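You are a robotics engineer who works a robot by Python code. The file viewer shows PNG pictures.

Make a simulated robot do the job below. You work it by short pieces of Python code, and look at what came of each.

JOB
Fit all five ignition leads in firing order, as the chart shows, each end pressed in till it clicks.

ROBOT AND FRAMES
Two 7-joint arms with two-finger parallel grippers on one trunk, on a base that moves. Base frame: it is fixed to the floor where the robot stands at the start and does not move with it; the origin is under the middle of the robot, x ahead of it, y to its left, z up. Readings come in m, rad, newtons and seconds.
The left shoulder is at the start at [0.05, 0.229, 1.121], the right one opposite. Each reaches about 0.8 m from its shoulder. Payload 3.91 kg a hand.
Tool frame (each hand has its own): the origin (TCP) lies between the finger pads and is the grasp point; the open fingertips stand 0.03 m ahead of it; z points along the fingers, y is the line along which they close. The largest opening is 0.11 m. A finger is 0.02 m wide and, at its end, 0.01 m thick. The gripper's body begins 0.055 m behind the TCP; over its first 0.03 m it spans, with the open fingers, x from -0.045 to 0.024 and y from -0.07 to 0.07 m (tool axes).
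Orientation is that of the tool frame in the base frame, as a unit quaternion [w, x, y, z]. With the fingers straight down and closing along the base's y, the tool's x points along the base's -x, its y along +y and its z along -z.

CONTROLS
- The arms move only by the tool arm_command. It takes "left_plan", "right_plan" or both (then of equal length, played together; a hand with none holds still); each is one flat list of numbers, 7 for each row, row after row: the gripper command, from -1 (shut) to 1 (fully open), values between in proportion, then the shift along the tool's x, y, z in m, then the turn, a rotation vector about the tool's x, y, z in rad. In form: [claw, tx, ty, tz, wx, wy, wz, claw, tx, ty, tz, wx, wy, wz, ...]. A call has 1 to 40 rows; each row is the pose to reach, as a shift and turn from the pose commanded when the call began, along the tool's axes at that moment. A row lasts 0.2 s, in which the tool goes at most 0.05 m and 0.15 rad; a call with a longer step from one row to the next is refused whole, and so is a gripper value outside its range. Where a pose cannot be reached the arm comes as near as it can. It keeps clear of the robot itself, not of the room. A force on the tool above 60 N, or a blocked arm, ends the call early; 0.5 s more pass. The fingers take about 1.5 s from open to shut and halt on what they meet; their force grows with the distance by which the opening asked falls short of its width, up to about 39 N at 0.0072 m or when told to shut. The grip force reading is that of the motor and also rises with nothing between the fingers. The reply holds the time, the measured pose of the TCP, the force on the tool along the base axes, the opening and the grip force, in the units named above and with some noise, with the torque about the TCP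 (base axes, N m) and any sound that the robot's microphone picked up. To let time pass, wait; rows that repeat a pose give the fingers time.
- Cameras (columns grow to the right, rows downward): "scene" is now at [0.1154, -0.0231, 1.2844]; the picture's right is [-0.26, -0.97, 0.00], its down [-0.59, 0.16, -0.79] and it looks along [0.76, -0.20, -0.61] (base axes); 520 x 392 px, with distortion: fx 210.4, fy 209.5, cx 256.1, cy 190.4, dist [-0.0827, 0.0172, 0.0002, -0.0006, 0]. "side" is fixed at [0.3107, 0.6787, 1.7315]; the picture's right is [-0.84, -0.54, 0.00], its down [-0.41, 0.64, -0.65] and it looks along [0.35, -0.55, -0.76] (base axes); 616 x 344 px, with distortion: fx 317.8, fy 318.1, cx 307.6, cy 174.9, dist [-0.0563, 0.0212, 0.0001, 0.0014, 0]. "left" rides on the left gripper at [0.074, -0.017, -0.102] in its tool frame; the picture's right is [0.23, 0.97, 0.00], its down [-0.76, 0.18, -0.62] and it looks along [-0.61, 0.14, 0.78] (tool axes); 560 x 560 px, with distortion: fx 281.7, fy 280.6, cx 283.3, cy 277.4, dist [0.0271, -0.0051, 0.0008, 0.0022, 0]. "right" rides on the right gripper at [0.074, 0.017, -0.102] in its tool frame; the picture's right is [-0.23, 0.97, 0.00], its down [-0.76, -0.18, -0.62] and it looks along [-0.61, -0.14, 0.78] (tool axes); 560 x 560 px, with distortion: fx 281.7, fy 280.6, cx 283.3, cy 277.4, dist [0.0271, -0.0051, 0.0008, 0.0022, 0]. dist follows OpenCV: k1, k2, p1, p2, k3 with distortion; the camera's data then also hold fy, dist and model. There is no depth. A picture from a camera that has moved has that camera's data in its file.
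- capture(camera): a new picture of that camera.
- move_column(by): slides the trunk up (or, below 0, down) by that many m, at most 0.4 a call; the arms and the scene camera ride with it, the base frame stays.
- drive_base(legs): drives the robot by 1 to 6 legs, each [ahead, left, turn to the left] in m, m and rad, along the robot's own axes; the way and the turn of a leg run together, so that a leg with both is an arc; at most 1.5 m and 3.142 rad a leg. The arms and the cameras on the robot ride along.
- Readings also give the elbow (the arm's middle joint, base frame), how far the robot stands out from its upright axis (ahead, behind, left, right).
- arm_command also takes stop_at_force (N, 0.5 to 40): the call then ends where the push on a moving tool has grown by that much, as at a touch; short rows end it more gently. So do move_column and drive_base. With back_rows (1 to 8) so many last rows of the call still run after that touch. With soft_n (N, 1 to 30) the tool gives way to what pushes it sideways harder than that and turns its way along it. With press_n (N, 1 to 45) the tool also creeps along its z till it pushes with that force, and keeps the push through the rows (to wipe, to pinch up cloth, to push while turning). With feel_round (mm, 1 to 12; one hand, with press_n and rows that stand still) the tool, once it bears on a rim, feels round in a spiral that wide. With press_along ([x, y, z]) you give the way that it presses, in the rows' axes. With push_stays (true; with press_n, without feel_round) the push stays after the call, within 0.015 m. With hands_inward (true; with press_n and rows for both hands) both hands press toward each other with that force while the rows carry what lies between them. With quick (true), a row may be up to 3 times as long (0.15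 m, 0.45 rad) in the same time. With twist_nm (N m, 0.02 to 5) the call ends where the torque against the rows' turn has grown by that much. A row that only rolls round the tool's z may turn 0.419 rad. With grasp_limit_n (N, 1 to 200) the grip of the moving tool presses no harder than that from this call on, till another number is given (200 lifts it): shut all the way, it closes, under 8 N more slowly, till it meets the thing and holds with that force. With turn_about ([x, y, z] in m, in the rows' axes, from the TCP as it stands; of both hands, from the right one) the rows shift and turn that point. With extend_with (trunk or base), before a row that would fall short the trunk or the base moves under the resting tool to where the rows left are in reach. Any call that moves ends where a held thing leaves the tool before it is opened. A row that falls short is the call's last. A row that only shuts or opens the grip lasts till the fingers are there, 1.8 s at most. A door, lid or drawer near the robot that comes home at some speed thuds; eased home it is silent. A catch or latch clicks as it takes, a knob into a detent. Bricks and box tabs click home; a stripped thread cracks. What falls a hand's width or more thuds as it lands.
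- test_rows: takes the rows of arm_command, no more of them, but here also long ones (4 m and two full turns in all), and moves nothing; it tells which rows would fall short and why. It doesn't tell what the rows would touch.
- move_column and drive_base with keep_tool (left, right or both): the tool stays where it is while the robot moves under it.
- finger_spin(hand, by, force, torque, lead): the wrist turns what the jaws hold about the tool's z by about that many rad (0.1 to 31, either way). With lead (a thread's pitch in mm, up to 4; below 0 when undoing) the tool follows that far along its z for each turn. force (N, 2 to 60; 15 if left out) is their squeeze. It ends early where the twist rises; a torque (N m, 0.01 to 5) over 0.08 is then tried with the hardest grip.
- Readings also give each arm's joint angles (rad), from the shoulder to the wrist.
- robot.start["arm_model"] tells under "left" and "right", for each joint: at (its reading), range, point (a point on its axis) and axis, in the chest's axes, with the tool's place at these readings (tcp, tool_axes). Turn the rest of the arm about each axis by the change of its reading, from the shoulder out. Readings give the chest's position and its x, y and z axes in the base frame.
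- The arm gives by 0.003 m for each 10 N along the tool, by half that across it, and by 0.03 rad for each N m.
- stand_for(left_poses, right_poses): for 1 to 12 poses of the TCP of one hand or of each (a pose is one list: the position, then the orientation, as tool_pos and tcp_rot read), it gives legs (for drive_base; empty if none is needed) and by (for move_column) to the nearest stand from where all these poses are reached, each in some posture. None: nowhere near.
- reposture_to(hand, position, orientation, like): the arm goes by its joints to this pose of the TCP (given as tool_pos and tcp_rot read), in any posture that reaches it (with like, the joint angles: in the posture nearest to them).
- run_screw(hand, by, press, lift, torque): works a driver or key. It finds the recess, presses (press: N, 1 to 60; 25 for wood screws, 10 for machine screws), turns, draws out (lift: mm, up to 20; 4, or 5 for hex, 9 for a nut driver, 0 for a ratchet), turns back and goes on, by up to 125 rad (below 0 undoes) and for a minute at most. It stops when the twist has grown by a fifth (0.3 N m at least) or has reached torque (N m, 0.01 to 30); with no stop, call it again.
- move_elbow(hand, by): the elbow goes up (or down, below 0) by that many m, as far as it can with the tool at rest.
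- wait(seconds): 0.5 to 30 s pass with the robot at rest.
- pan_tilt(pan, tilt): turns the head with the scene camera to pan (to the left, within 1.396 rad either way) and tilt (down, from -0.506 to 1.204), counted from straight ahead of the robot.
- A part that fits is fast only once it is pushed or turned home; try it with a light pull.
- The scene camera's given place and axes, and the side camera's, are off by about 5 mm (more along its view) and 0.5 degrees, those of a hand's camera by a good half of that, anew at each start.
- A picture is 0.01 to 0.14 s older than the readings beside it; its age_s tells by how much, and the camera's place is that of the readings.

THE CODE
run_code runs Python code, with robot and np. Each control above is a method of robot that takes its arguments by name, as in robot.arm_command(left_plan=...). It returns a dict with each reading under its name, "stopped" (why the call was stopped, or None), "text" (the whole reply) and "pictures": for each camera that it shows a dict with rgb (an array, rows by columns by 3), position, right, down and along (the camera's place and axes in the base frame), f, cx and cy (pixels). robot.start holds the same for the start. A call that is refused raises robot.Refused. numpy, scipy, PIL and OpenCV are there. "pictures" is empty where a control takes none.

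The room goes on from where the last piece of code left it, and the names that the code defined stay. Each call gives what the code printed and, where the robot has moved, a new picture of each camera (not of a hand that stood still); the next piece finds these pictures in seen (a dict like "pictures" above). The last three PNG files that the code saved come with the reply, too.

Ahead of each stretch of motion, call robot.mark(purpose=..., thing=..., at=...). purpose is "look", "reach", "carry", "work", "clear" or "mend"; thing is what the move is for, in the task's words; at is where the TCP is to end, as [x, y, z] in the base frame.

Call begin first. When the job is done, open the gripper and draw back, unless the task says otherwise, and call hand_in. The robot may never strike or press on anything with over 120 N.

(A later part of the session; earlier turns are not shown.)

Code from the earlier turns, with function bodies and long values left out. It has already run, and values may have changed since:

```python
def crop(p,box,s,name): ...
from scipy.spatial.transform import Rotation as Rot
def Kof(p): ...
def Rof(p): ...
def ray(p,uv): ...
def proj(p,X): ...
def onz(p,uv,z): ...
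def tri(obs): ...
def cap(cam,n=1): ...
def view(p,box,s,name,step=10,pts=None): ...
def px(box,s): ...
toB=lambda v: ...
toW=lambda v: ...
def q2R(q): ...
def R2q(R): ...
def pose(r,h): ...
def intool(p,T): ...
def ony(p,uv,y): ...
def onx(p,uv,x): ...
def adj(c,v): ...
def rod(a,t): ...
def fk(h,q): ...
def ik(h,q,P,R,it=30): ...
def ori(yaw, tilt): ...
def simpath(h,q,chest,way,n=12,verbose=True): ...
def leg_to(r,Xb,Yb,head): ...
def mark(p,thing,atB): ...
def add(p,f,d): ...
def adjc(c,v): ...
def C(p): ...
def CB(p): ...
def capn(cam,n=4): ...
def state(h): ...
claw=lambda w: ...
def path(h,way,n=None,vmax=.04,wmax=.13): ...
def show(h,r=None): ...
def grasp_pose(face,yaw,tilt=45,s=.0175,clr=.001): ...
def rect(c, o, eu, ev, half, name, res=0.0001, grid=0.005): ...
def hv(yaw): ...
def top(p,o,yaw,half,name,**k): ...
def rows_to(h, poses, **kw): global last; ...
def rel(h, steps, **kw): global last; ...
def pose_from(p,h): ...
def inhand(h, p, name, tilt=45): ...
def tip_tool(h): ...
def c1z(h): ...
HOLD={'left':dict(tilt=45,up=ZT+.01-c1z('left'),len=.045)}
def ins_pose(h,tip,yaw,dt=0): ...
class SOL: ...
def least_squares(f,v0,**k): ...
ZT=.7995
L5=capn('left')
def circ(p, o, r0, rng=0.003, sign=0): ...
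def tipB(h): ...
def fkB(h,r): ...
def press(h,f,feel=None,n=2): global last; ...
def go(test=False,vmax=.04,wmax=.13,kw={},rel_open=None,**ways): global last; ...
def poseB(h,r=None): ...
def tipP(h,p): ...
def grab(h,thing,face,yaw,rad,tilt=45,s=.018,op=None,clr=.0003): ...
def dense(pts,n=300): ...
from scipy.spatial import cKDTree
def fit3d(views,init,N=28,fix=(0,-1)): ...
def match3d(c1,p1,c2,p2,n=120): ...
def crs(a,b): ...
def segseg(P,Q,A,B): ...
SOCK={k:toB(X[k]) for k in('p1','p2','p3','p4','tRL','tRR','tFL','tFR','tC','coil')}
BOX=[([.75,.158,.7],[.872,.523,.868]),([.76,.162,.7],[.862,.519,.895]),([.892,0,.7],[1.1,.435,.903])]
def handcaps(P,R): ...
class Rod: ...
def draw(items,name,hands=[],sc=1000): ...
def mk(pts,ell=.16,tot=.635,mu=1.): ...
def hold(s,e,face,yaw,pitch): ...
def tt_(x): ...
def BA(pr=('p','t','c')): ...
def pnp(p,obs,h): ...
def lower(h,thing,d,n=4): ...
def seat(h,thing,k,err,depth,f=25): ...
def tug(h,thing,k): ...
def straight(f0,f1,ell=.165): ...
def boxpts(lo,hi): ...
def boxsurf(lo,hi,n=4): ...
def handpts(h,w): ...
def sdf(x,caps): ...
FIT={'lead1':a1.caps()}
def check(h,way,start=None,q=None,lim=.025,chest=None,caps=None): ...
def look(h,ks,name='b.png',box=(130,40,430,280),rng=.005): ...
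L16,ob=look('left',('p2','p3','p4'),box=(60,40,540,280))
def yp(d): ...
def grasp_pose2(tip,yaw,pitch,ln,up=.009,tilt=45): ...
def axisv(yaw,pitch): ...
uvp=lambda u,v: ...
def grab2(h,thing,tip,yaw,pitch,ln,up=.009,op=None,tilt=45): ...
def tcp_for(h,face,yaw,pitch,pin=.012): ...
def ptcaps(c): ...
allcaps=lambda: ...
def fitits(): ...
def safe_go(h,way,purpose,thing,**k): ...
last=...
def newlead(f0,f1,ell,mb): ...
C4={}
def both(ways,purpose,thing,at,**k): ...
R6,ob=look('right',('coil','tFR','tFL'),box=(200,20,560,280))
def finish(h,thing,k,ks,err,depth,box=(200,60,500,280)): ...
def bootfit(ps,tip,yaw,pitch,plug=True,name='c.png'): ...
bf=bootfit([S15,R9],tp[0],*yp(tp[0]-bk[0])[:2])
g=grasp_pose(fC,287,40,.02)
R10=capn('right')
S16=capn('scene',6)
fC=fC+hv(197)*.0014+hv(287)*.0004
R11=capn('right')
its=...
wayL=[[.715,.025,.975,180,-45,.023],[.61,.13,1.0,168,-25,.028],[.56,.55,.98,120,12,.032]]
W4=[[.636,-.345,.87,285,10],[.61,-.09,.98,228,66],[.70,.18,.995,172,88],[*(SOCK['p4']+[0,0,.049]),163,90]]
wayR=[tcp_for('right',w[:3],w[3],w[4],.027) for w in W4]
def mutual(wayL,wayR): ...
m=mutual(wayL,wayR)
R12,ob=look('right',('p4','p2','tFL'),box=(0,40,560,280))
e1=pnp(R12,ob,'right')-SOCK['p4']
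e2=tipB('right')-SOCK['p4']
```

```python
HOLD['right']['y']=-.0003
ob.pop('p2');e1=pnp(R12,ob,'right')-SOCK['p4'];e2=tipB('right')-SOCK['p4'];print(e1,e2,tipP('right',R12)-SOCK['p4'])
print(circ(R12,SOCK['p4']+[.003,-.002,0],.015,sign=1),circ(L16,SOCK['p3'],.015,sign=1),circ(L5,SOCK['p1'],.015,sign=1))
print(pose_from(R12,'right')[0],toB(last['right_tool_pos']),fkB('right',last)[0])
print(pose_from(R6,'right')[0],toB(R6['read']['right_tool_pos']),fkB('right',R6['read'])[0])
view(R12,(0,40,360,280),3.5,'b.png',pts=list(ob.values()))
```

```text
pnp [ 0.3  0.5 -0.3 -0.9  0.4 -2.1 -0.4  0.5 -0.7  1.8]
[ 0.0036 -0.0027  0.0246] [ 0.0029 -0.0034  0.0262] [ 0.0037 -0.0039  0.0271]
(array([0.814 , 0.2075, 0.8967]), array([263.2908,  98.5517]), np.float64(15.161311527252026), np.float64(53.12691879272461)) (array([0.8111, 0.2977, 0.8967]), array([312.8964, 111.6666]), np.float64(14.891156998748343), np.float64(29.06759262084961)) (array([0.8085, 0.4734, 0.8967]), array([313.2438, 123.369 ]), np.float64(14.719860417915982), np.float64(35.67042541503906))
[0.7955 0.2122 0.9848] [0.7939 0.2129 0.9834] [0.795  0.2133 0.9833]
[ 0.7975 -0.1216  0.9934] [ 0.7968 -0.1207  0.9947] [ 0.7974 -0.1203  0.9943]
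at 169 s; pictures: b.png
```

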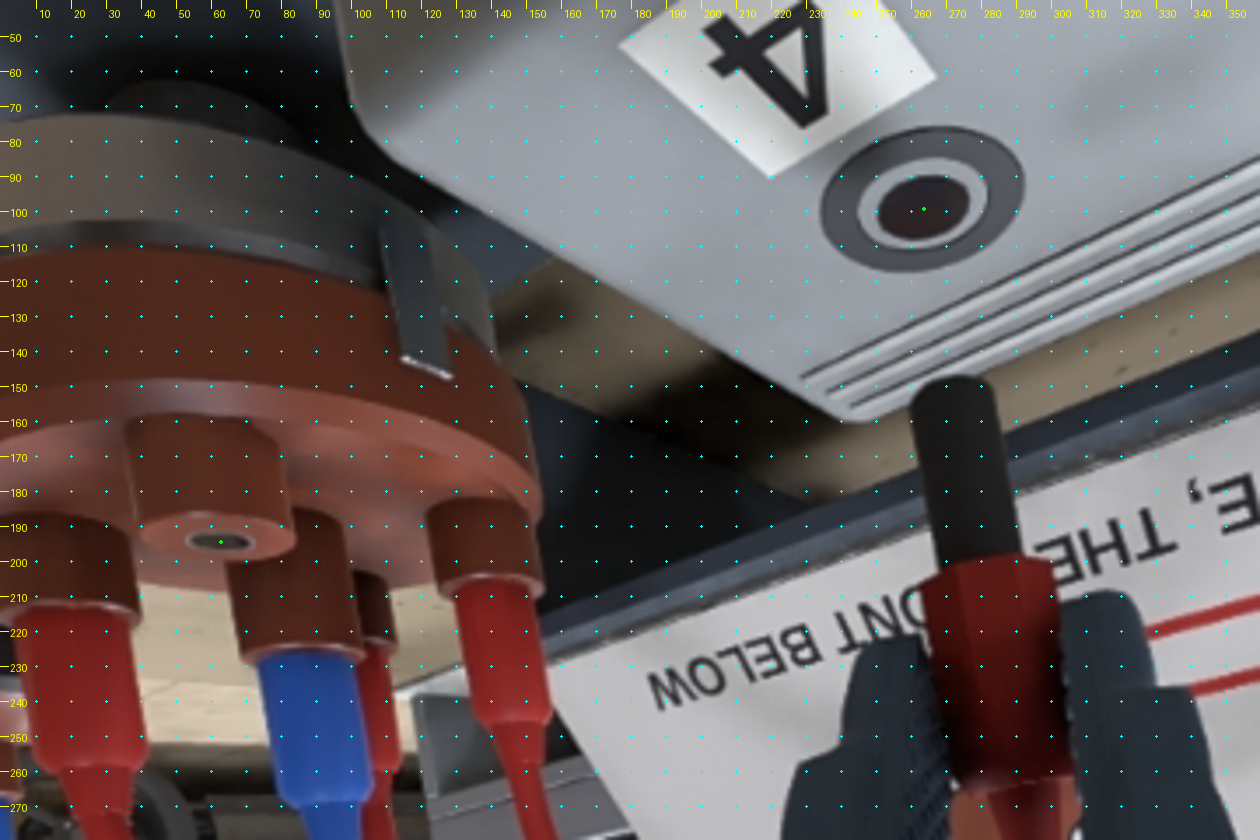

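```python
def finish_plug(h,thing,k,err):
    lower(h,thing,-err+[0,0,.0035]);p=capn(h);o=circ(p,SOCK[k]-[0,0,.0003],.0149,sign=1,rng=.005);print(o)
    e1=pnp(p,{k:proj(CB(p),o[0]+[0,0,.0003])},h)-SOCK[k];e2=tipB(h)-SOCK[k];err=.6*e1+.4*e2;print(e1,e2);view(p,(180,80,400,280),4,'b.png',pts=o[1])
    if np.hypot(*err[:2])<.0035 and np.linalg.norm(e1-e2)<.003:
        if np.hypot(*err[:2])>.001: seat(h,thing,k,err,.027)
        else: mark('work',thing,state(h)[:3]-err-[0,0,.027]);press(h,25,3);print('tip',tipB(h)-SOCK[k])
        if last.get('heard')=='snap': tug(h,thing,k)
    inhand(h,capn(h),'a.png',HOLD[h]['tilt'])
finish_plug('right','lead 4, plug end into plug 4','p4',np.array([.0033,-.0028,.025]))
S17=capn('scene',6);D17=capn('side',6);view(D17,(230,30,400,190),6,'c.png')
```

```text
right t 170.4 state [  0.7906   0.2169   0.9607 162.6963 -50.229 ] w 0.0191 gf 38.9 F [ 0.4  0.4 -1.4] T [ 0.02 -0.   -0.03] q [1.745, -0.169, -1.925, 1.253, 0.981, -1.435, 1.859] stop None {"right joints allow a turn about the tool's z of": [1.92, -4.887]}
(array([0.8101, 0.209 , 0.8964]), array([268.3118, 147.7415]), np.float64(14.94767297860184), np.float64(32.19575881958008))
pnp [ 0.1  0.   1.1  0.   0.1 -0.   0.2  0.1]
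[-0.0013  0.0017  0.0031] [-0.0013  0.001   0.0029]
right t 170.9 state [  0.7929   0.2143   0.9599 162.6287 -50.2124] w 0.0191 gf 38.9 F [-0.2  0.3 -0.2] T [-0.02 -0.04 -0.01] q [1.742, -0.164, -1.927, 1.255, 0.979, -1.433, 1.859] stop None {"right joints allow a turn about the tool's z of": [1.92, -4.887]}
right t 175.6 state [  0.7914   0.2153   0.9304 162.3763 -52.867 ] w 0.019 gf 38.8 F [-0.3 -0.7  2.2] T [-0.01  0.16  0.02] q [1.679, -0.19, -1.97, 1.239, 0.894, -1.435, 1.916] stop stopped in row 2 (right hand): it sank and bears again, or is held from two sides; the commanded pose is now the measured one {'left_mean force': [-0.1, 0.08, 0.14], 'right_mean force': [0.33, 0.13, 7.63], "right joints allow a turn about the tool's z of": [1.92, -5.061], 'the right tool went since the first touch': [-0.0009, 0.0014, -0.0149], 'stopped in row 2 (right hand)': 'it sank and bears again, or is held from two sides; the commanded pose is now the measured one'}
tip [ 0.0021 -0.0018 -0.0263]
at 176 s; pictures: scene, right, side, b.png, a.png, c.png
```

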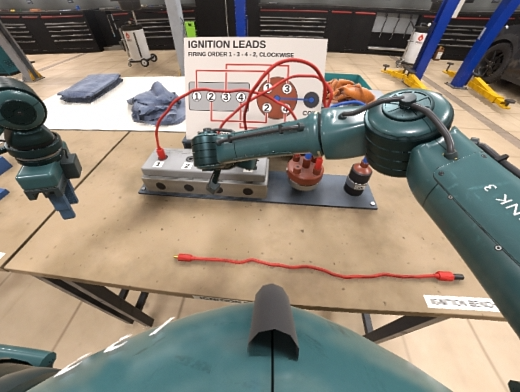

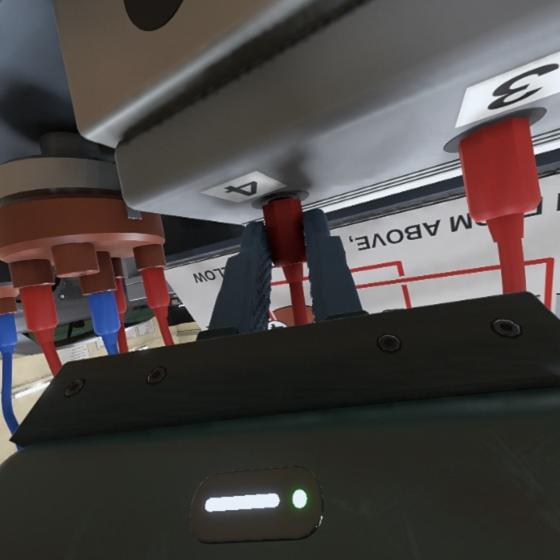

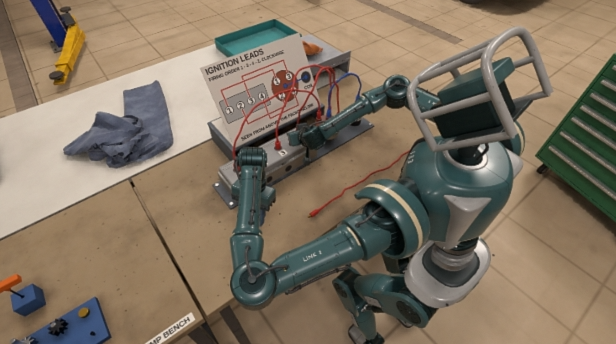

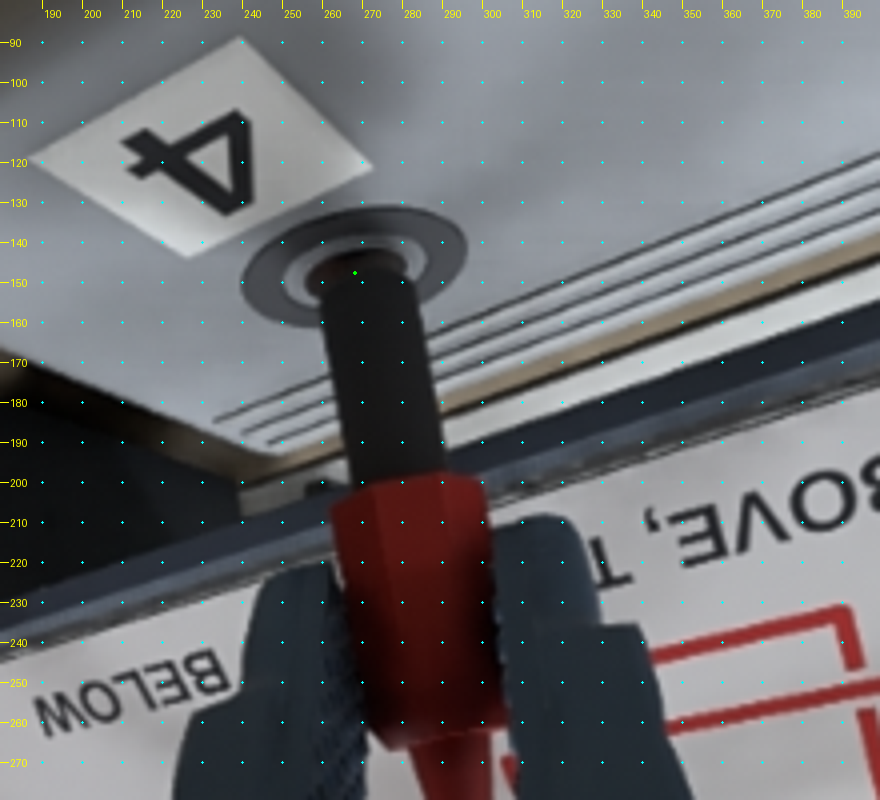

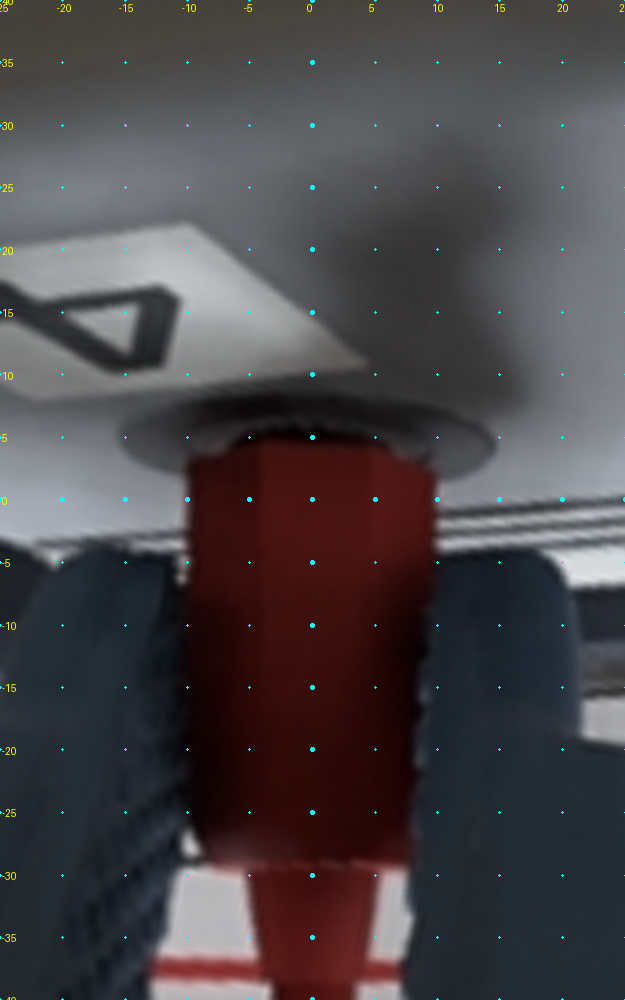

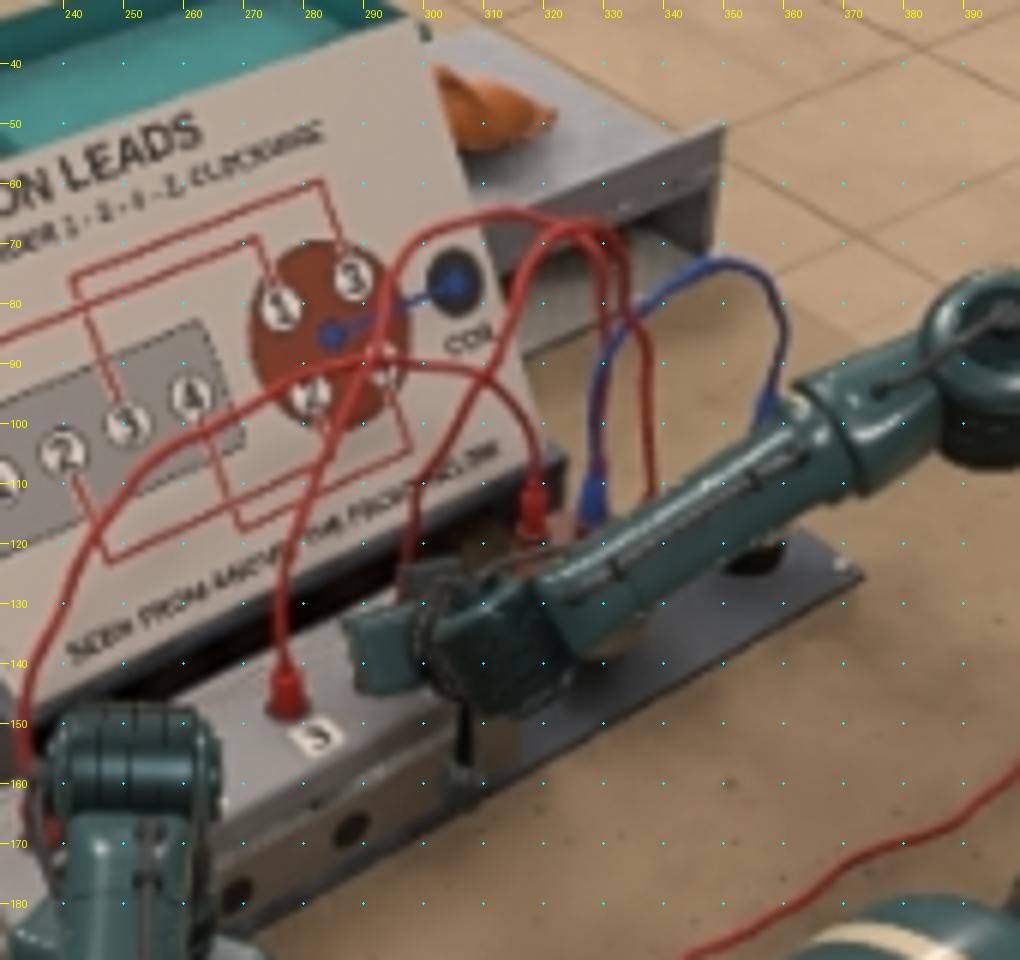

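```python
def repress(h,k,f,dt,depth):
    global last
    p0,R0_=poseB(h);t=np.radians(HOLD[h]['tilt']);ab=tip_tool(h)-np.array([np.cos(t),0,np.sin(t)])*depth/2;rows=[]
    for s in(.5,1,1,1,1,1): rows+=[-1,0,0,0,0,float(np.radians(dt)*s),0]
    last=robot.arm_command(**{h+'_plan':rows},press_n=f,press_along=[float(x) for x in np.array([0,0,-1.])@R0_],turn_about=[float(x) for x in ab]);show(h);print('tip',tipB(h)-SOCK[k])
mark('work','lead 4, plug end into plug 4',state('right')[:3]-[0,0,.002]);repress('right','p4',33,3.,.027)
inhand('right',capn('right'),'a.png',40)
```

```text
right t 177.1 state [  0.7925   0.2148   0.9278 162.2631 -51.6899] w 0.019 gf 39.0 F [-3.5 -1.7 33.5] T [-0.3  -0.18 -0.15] q [1.66, -0.185, -1.955, 1.216, 0.894, -1.422, 1.895] stop None {'left_mean force': [0.24, 0.01, 0.11], 'right_mean force': [-4.09, -0.03, 28.04], "right joints allow a turn about the tool's z of": [1.92, -5.061], 'heard': 'snap'}
tip [ 0.0021 -0.0016 -0.0294]
at 177 s; pictures: scene, side, a.png
```

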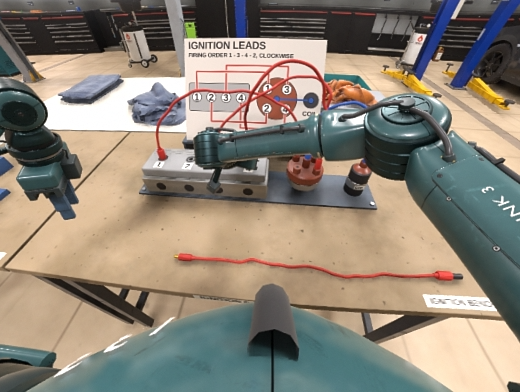

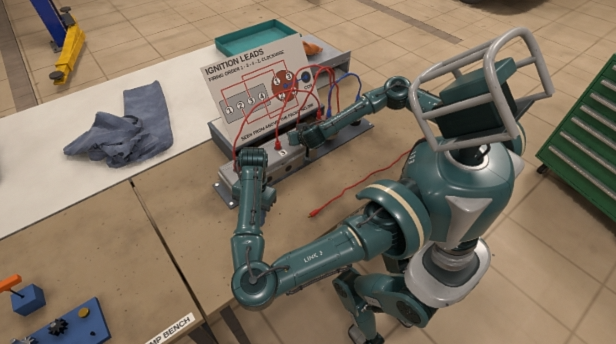

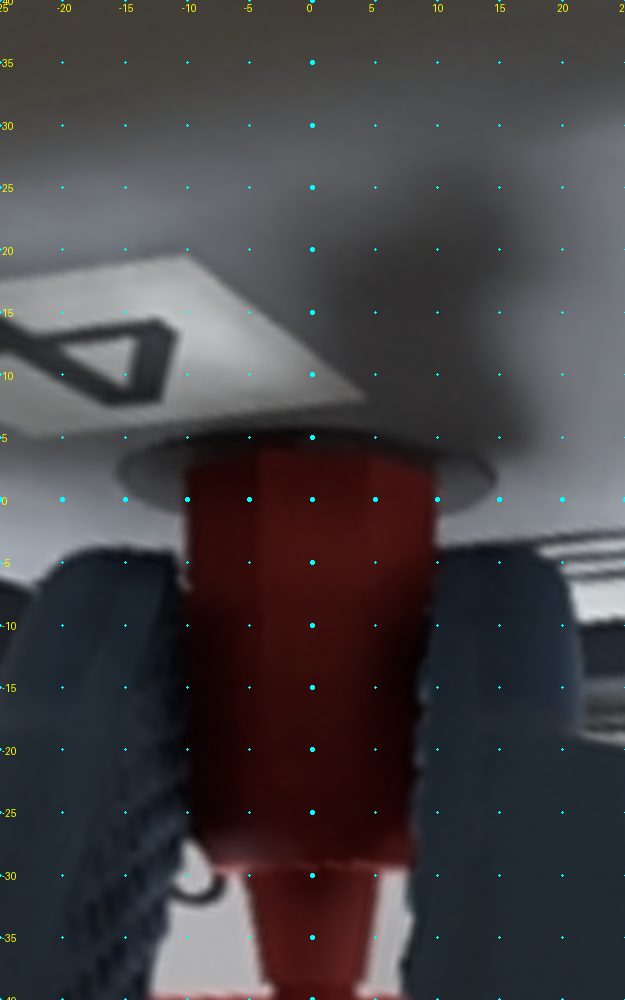

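```python
last=robot.wait(seconds=.5);show('right')
```

```text
right t 177.6 state [  0.7925   0.2149   0.9277 162.2921 -51.737 ] w 0.019 gf 38.9 F [-3.9 -1.6 33.1] T [-0.24 -0.2  -0.12] q [1.66, -0.185, -1.955, 1.218, 0.892, -1.422, 1.897] stop None {'left_mean force': [-0.36, -0.43, 0.39], 'right_mean force': [-4.16, -0.72, 33.12]}
at 178 s; pictures: scene, side
```

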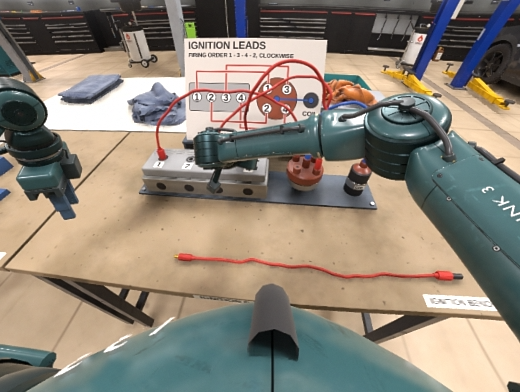

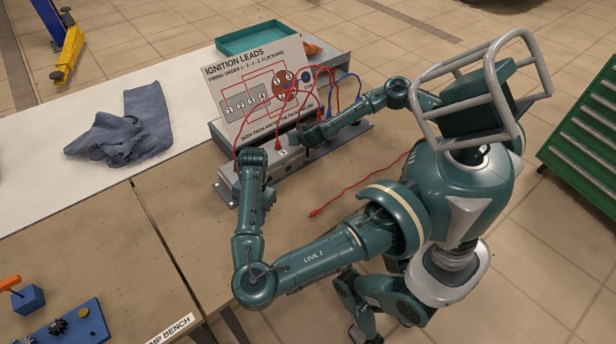

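```python
mark('work','lead 4, plug end, light pull',state('right')[:3]+[0,0,.001])
for i in range(4):
    f=last['right_ft_force'][2]
    if f<7: break
    dz=min(.005,max(.002,f*.0002));rel('right',[[0,0,dz/2,0],[0,0,dz,0]])
tug('right','lead 4, plug end','p4');inhand('right',capn('right'),'a.png',40)
```

```text
right t 178.1 state [  0.7921   0.2151   0.9277 162.3628 -51.5405] w 0.019 gf 38.7 F [-3.5 -1.2 23.9] T [-0.2  -0.29 -0.11] q [1.662, -0.183, -1.951, 1.222, 0.895, -1.422, 1.894] stop None {"right joints allow a turn about the tool's z of": [1.92, -5.061]}
right t 178.9 state [  0.7924   0.215    0.928  162.4675 -51.1186] w 0.019 gf 38.9 F [-3.  -0.6 14.3] T [-0.15 -0.31 -0.05] q [1.663, -0.18, -1.948, 1.223, 0.901, -1.422, 1.888] stop None {"right joints allow a turn about the tool's z of": [1.92, -5.061]}
right t 179.5 state [  0.793    0.2143   0.9273 162.5107 -50.8935] w 0.019 gf 39.6 F [-1.9 -1.8  9.1] T [-0.08 -0.3  -0.05] q [1.663, -0.178, -1.946, 1.225, 0.902, -1.422, 1.885] stop None {"right joints allow a turn about the tool's z of": [1.92, -5.061]}
right t 180.1 state [  0.7931   0.2148   0.9283 162.5631 -50.6454] w 0.019 gf 38.9 F [-2.8 -1.2  5.4] T [-0.06 -0.22 -0.03] q [1.665, -0.175, -1.943, 1.227, 0.906, -1.421, 1.881] stop None {"right joints allow a turn about the tool's z of": [1.92, -5.061]}
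right t 182.1 state [  0.7945   0.2154   0.9288 162.6462 -49.5695] w 0.019 gf 38.9 F [-1.9  0.1 -5.5] T [ 0.    0.02 -0.05] q [1.665, -0.169, -1.93, 1.223, 0.918, -1.419, 1.864] stop stopped in row 7 (right hand): the force on the tool changed by as much as was asked; the commanded pose now lies on the row's line, as far along as the tool got {"right joints allow a turn about the tool's z of": [1.92, -4.887], 'stopped in row 7 (right hand)': "the force on the tool changed by as much as was asked; the commanded pose now lies on the row's line, as far along as the tool got"}
tip [ 0.0019 -0.0005 -0.0292]
at 182 s; pictures: scene, side, a.png
```

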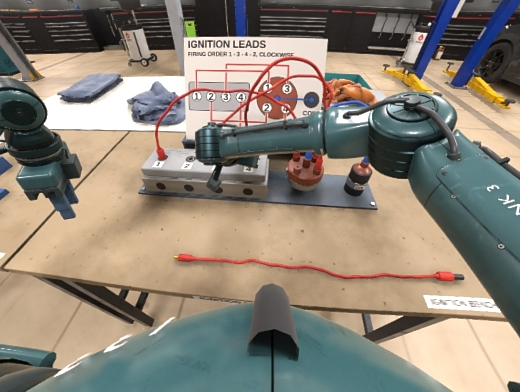

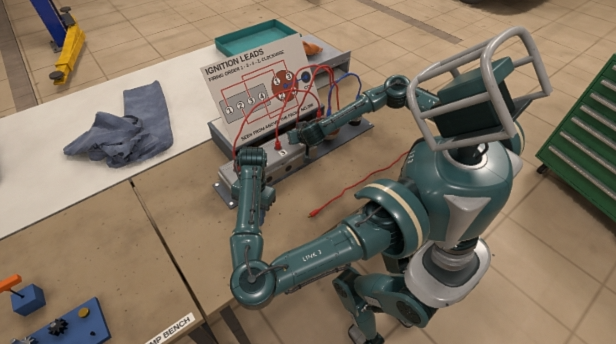

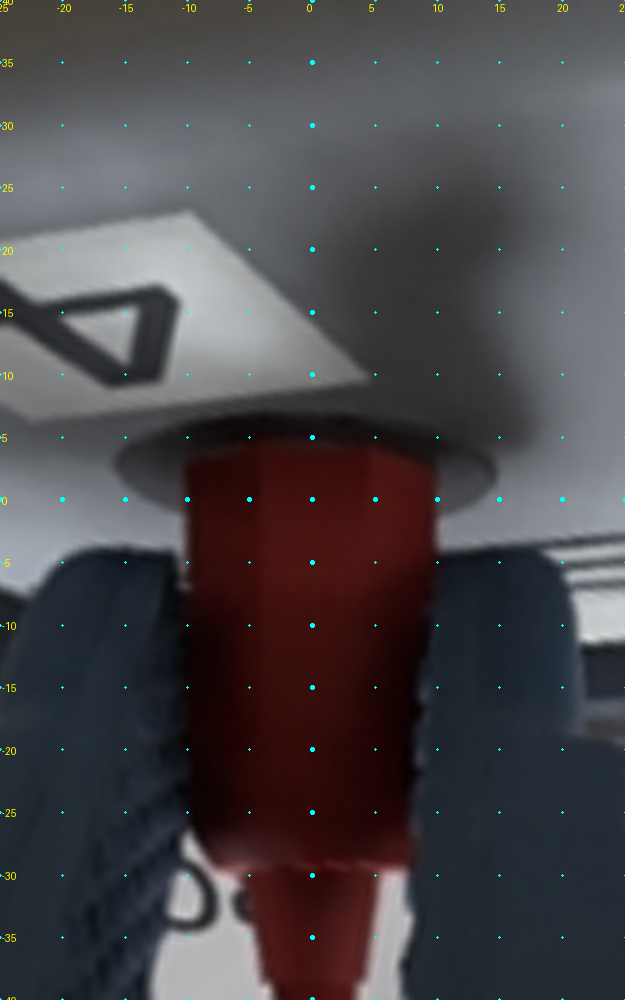

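```python
import inspect, time
print(state('left'), state('right'))
```

```text
[  0.56     0.5481   0.9788 119.798   11.998 ] [  0.7945   0.2154   0.9288 162.6462 -49.5695]
at 182 s; pictures: none, as the robot has not moved
```

```python
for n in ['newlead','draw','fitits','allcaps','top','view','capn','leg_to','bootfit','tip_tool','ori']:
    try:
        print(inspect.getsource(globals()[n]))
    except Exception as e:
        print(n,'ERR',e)
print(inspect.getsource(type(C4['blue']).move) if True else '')
print(list(FIT), list(C4), HOLD)
from PIL import Image
ps=capn('scene',4);pd=capn('side',4)
Image.fromarray(np.uint8(ps['rgb'])).resize((1300,980),Image.LANCZOS).save('a.png')
Image.fromarray(np.uint8(pd['rgb'])).resize((1540,860),Image.LANCZOS).save('b.png')
```

```text
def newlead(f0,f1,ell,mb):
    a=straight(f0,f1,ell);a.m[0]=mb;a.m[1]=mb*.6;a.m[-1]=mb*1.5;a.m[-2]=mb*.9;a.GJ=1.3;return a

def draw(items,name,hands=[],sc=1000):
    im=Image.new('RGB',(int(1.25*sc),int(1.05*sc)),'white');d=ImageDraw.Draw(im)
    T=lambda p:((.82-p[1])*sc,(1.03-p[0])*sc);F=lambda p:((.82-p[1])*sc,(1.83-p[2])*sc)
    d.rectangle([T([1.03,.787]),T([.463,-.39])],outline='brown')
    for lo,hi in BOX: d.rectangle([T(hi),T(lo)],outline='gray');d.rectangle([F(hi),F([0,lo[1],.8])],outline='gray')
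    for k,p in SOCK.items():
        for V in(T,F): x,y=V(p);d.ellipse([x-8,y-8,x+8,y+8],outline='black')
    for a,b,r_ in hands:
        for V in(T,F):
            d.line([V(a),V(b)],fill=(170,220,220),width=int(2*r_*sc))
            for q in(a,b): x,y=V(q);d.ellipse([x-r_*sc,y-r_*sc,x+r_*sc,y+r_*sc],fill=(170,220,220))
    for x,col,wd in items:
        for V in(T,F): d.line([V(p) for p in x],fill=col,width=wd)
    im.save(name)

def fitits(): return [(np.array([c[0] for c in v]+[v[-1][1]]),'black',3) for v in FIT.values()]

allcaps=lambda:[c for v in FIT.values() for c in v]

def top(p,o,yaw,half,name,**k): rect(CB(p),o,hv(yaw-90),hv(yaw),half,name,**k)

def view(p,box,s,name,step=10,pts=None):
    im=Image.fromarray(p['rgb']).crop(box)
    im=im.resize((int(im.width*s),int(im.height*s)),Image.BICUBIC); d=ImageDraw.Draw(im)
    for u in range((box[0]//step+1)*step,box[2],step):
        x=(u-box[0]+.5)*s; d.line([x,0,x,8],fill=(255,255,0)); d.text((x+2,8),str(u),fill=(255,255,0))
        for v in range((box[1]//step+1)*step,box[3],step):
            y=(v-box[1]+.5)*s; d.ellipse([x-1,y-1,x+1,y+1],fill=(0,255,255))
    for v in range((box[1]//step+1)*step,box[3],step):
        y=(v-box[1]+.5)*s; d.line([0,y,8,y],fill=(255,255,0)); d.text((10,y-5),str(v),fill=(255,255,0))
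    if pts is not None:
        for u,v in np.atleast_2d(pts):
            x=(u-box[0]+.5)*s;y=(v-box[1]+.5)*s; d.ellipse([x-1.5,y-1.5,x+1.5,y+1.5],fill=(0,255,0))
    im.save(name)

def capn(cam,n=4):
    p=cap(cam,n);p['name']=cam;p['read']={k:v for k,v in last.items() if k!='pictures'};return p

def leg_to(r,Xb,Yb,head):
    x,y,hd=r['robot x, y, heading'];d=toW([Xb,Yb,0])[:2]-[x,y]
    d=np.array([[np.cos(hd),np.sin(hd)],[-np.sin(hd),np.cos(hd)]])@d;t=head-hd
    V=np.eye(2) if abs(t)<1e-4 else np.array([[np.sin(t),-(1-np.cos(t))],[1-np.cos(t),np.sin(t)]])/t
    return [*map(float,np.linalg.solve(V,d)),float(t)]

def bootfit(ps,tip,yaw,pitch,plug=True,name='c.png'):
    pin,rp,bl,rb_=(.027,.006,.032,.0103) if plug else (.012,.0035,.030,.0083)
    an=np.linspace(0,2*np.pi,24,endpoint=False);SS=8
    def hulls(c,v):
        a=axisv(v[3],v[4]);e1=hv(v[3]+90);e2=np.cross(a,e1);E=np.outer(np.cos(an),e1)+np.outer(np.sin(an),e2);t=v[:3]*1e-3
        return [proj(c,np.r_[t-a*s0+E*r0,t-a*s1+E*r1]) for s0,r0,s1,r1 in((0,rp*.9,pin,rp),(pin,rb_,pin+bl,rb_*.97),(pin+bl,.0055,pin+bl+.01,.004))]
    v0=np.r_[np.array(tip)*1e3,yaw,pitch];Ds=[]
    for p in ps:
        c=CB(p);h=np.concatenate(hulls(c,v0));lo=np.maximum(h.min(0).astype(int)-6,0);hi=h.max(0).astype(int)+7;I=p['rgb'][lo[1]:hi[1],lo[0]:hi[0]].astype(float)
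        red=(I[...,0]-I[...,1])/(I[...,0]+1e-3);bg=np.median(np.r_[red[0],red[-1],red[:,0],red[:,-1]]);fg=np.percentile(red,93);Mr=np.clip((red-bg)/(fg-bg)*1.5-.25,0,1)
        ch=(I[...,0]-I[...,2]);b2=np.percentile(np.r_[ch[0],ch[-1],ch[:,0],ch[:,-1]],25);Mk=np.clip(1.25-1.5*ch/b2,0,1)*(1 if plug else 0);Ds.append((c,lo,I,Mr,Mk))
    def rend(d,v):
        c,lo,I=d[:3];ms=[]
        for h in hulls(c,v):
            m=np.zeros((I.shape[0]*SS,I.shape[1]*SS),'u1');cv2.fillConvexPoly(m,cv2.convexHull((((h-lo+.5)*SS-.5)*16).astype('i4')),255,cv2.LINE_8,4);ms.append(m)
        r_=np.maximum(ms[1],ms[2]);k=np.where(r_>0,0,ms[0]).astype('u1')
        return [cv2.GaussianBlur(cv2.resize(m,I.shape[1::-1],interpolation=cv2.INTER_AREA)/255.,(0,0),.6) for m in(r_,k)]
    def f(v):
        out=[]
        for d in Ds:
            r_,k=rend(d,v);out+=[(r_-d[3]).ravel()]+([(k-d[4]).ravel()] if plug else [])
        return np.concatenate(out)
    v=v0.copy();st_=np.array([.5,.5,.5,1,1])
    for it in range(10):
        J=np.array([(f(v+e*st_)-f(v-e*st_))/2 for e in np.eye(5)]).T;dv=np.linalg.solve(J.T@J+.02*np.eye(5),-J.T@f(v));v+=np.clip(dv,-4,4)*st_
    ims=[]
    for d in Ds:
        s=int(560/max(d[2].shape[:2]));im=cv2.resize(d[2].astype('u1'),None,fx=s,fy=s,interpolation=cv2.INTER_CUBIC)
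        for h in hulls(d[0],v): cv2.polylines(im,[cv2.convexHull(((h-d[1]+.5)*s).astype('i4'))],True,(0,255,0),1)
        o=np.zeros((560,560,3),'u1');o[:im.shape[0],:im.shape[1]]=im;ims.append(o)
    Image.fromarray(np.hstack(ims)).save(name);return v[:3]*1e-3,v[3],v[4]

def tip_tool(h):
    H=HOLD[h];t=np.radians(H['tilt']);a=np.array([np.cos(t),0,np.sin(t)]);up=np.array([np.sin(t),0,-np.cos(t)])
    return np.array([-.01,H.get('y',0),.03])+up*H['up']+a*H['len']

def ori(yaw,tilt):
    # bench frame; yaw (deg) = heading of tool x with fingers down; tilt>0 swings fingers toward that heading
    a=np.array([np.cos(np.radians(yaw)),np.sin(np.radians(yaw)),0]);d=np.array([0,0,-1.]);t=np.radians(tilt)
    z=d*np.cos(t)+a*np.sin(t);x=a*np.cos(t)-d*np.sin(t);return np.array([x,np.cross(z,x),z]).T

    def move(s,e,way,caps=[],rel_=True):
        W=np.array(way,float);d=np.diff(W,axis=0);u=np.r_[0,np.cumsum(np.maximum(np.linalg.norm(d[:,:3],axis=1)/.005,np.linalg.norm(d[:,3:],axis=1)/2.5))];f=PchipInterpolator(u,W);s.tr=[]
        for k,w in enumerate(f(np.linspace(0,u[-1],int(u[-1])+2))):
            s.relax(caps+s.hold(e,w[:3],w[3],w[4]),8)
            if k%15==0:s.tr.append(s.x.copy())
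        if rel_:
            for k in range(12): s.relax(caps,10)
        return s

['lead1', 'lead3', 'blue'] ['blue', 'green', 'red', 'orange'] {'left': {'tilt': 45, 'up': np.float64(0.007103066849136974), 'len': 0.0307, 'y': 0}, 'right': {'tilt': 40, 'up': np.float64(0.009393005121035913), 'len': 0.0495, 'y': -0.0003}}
at 182 s; pictures: a.png, b.png
```

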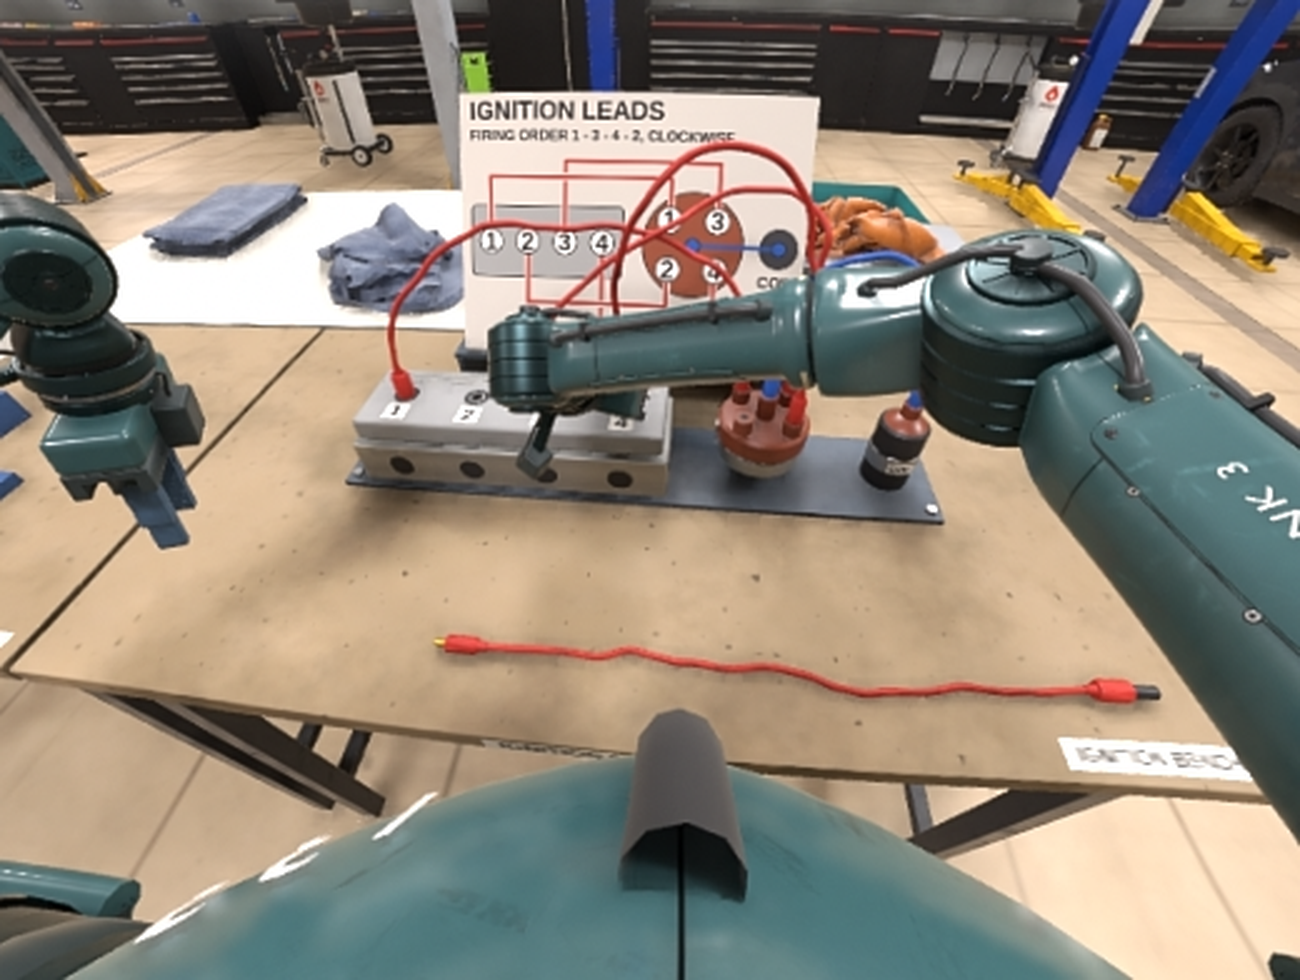

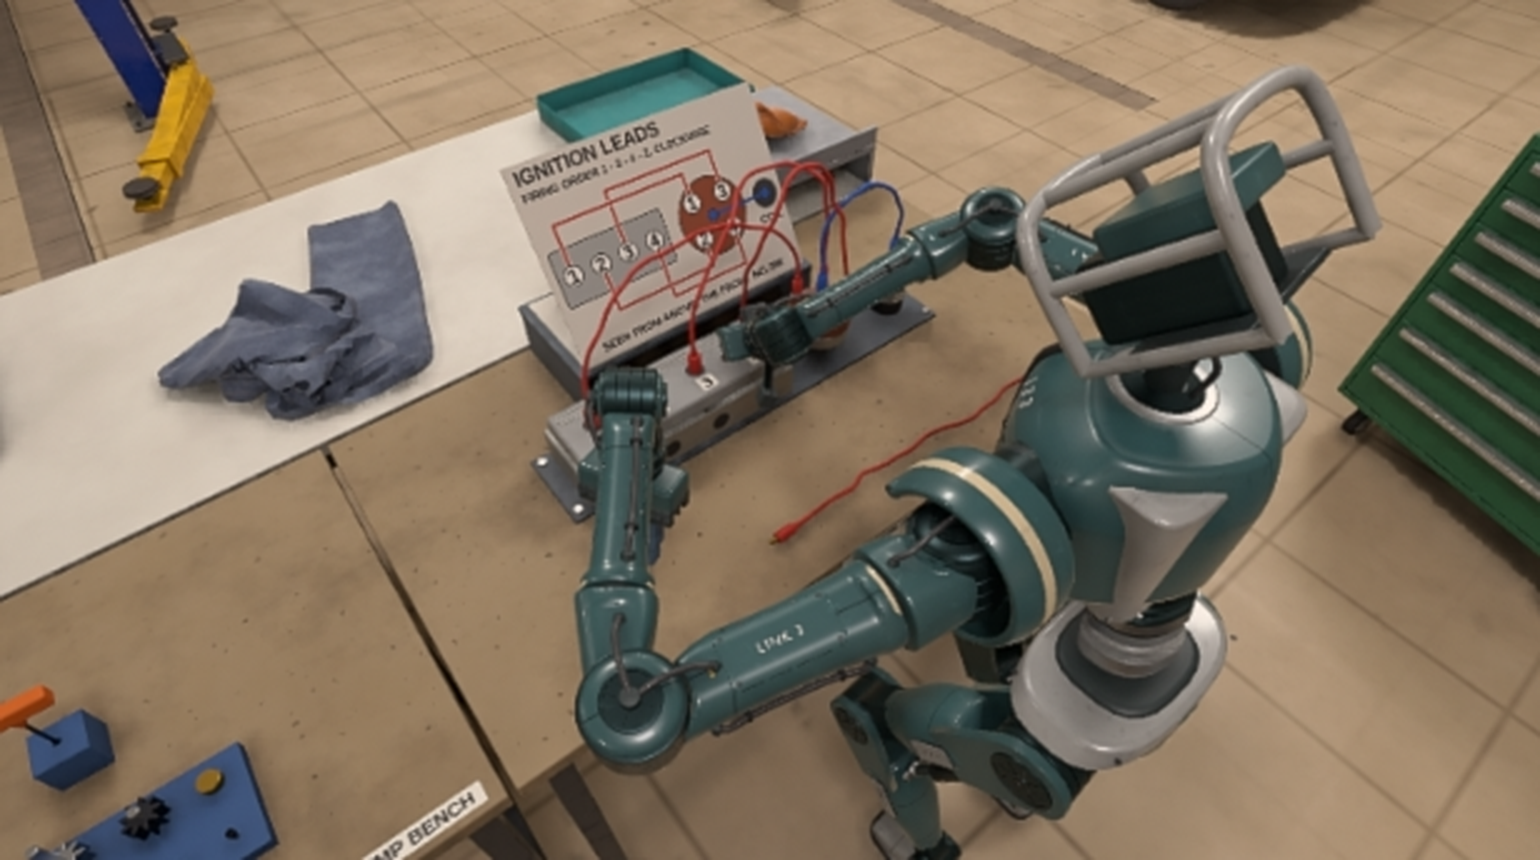

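```python
FIT['lead4']=C4['blue'].caps()
x4=C4['blue'].x
view(ps,(130,30,400,220),4,'a.png',pts=proj(CB(ps),x4),step=20)
view(pd,(200,40,400,190),5,'b.png',pts=proj(CB(pd),x4),step=20)
print(toB(last['chest position']), last['right_joint angles'], last['left_joint angles'])
import copy
Hs=copy.deepcopy(HOLD)
HOLD['right']=dict(tilt=45,up=.0095,len=.046,y=0)
for yaw in(160,170,180,190,200,210,220):
    w=ins_pose('right',SOCK['p2']-[0,0,.027],yaw);hov=ins_pose('right',SOCK['p2']+[0,0,.024],yaw)
    print(yaw,w.round(3),end=' ');check('right',[[.745,.23,.965,163,-47,.02],[.72,.33,.99,yaw,-45],hov,w])
HOLD.update(Hs)
print(BOX)
```

```text
[0.219  0.1416 1.1195] [1.665, -0.169, -1.93, 1.223, 0.918, -1.419, 1.864] [1.374, 1.433, -1.206, 2.073, 1.539, -1.922, -0.435]
160 [  0.793   0.392   0.93  160.    -45.   ] right ik err 0.323 margin 0.00 [ 1.45 -0.4  -1.62  0.54  0.7  -1.55  1.63] {('finger', 'cover'): (0.0065, 4.0), ('finger', 'lead4'): (-0.0042, 0.2), ('body', 'lead4'): (0.0148, 0.0), ('fore', 'lead4'): (-0.0524, 3.9), ('fore', 'lead1'): (-0.0175, 3.5), ('body', 'lead1'): (0.009, 3.6), ('fore', 'lead3'): (0.0034, 4.0)}
170 [  0.792   0.389   0.93  170.    -45.   ] right ik err 0.267 margin 0.00 [ 1.45 -0.4  -1.62  0.64  0.7  -1.43  1.51] {('finger', 'cover'): (0.0065, 4.0), ('finger', 'lead4'): (-0.0042, 0.2), ('body', 'lead4'): (0.0148, 0.0), ('fore', 'lead4'): (-0.0253, 4.0), ('fore', 'lead1'): (-0.0011, 3.5), ('body', 'lead1'): (0.0171, 3.5), ('fore', 'lead3'): (0.0134, 4.0)}
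180 [  0.792   0.386   0.93  180.    -45.   ] right ik err 0.192 margin 0.00 [ 1.45 -0.4  -1.61  0.64  0.72 -1.28  1.36] {('finger', 'cover'): (0.0065, 4.0), ('finger', 'lead4'): (-0.0042, 0.2), ('body', 'lead4'): (0.0148, 0.0), ('fore', 'lead4'): (0.0115, 4.0), ('body', 'lead1'): (0.0245, 3.5)}
190 [  0.792   0.382   0.93  190.    -45.   ] right ik err 0.097 margin 0.00 [ 1.45 -0.4  -1.62  0.66  0.77 -1.13  1.21] {('finger', 'cover'): (0.0065, 4.0), ('finger', 'lead4'): (-0.0032, 0.2), ('body', 'lead4'): (0.0148, 0.0)}
200 [  0.793   0.379   0.93  200.    -45.   ] right ik err 0.026 margin 0.00 [ 1.47 -0.4  -1.64  0.76  0.85 -1.02  1.08] {('finger', 'cover'): (0.0065, 4.0), ('finger', 'lead4'): (-0.0023, 0.1), ('body', 'lead4'): (0.0148, 0.0), ('body', 'lead3'): (0.0236, 4.0)}
210 [  0.794   0.376   0.93  210.    -45.   ] right ik err 0.000 margin 0.05 [ 1.48 -0.35 -1.65  0.85  0.94 -0.91  0.91] {('finger', 'cover'): (0.0065, 4.0), ('finger', 'lead4'): (-0.002, 0.1), ('body', 'lead4'): (0.0148, 0.0), ('body', 'lead3'): (0.0119, 4.0)}
220 [  0.796   0.374   0.93  220.    -45.   ] right ik err 0.000 margin 0.11 [ 1.48 -0.29 -1.64  0.88  1.07 -0.81  0.68] {('finger', 'cover'): (0.0065, 4.0), ('finger', 'lead4'): (-0.002, 0.2), ('body', 'lead4'): (0.0148, 0.0), ('body', 'lead1'): (0.0206, 3.0), ('body', 'lead3'): (0.0004, 4.0)}
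[([0.75, 0.158, 0.7], [0.872, 0.523, 0.868]), ([0.76, 0.162, 0.7], [0.862, 0.519, 0.895]), ([0.892, 0, 0.7], [1.1, 0.435, 0.903])]
at 182 s; pictures: a.png, b.png
```

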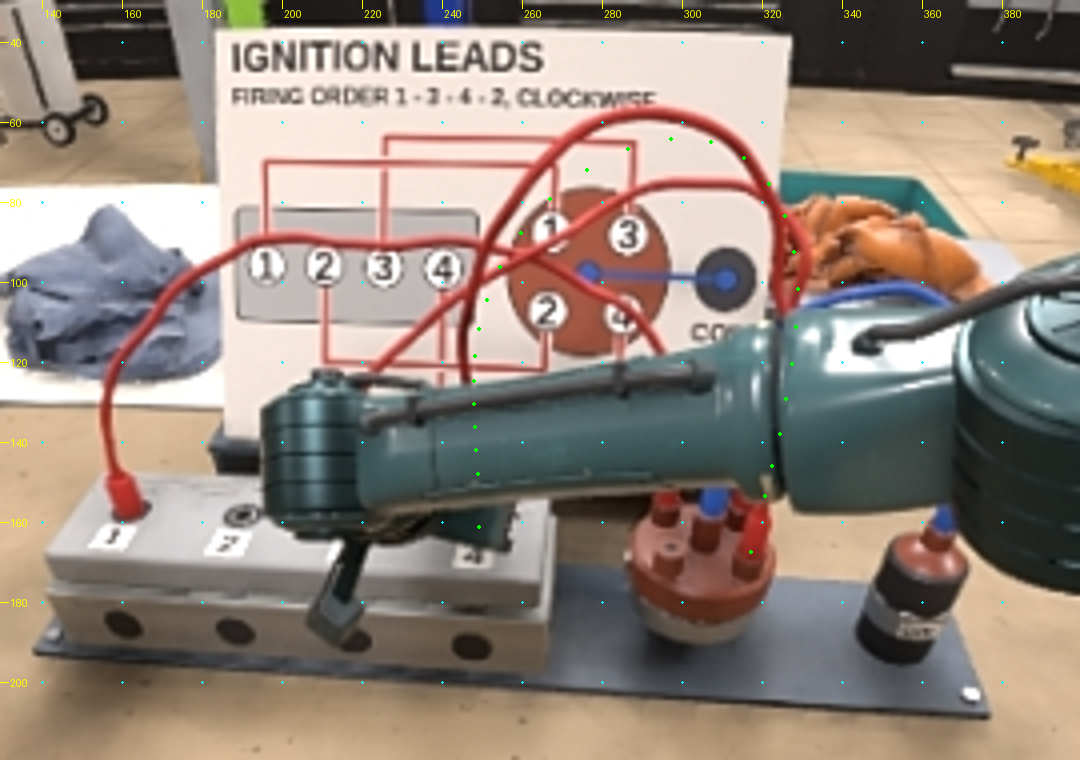

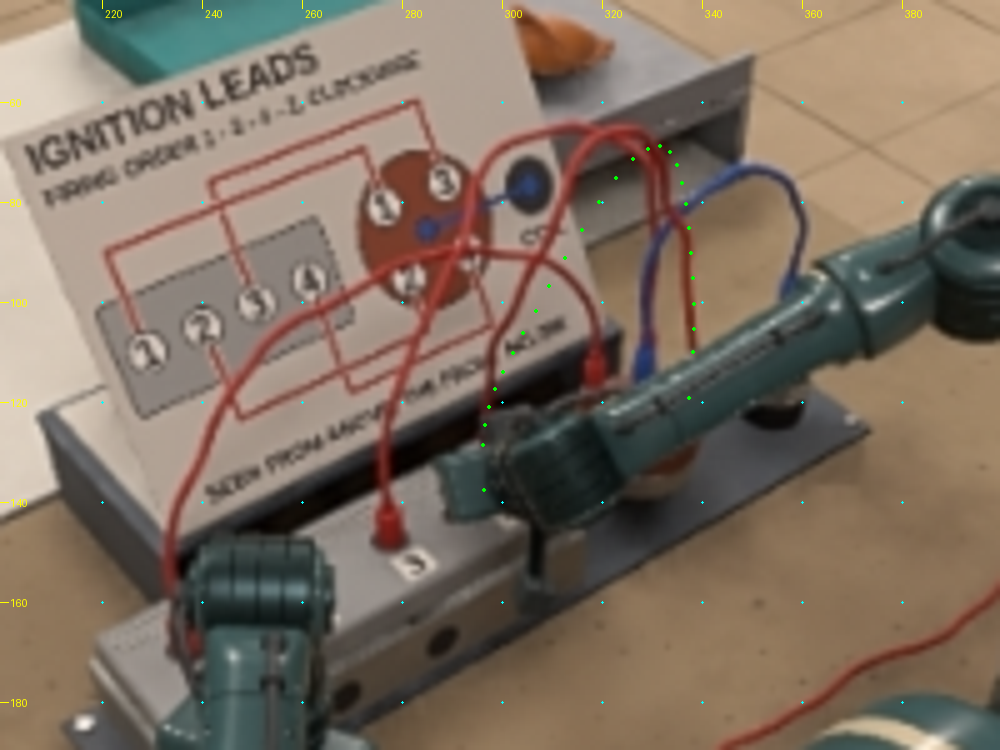

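```python
t0=time.time()
LB=newlead([.544,.352],[.546,-.289],.175,.17)
T_=SOCK['tFL'];e0=[.544,.352,.8085,90,0]
def fin(y): return [[T_[0],T_[1],T_[2]+.036,y,90],[T_[0],T_[1],T_[2],y,90]]
cand={'blue':[e0,[.55,.352,.86,90,8],[.62,.24,.94,85,45],[.73,.09,.965,130,90]]+fin(180),
'green':[e0,[.56,.35,.86,88,8],[.67,.26,.95,90,50],[.75,.11,.965,150,90]]+fin(160),
'red':[e0,[.56,.35,.86,88,8],[.67,.28,.95,70,40],[.74,.12,.965,110,85]]+fin(150),
'orange':[e0,[.55,.35,.86,95,8],[.62,.26,.95,130,50],[.73,.11,.965,170,88]]+fin(170)}
CBm={}
for k,w in cand.items():
    a=LB.copy().move(0,w,allcaps());CBm[k]=a;print(k,a.end(1).round(3),'minX %.3f minY %.3f'%(min(x[:,0].min() for x in a.tr+[a.x]),min(x[:,1].min() for x in a.tr+[a.x])),time.time()-t0)
draw(fitits()+[(x,k,1) for k,a in CBm.items() for x in a.tr]+[(a.x,k,5) for k,a in CBm.items()],'a.png')
```

```text
blue [  0.548  -0.298   0.806 270.841   8.343] minX 0.536 minY -0.298 0.5924174785614014
green [  0.544  -0.288   0.806 201.512   7.99 ] minX 0.544 minY -0.289 1.1525685787200928
red [  0.544  -0.289   0.806 201.676   8.04 ] minX 0.544 minY -0.289 1.7216503620147705
orange [  0.544  -0.284   0.806 200.283   7.939] minX 0.544 minY -0.289 2.2478604316711426
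at 182 s; pictures: a.png
```

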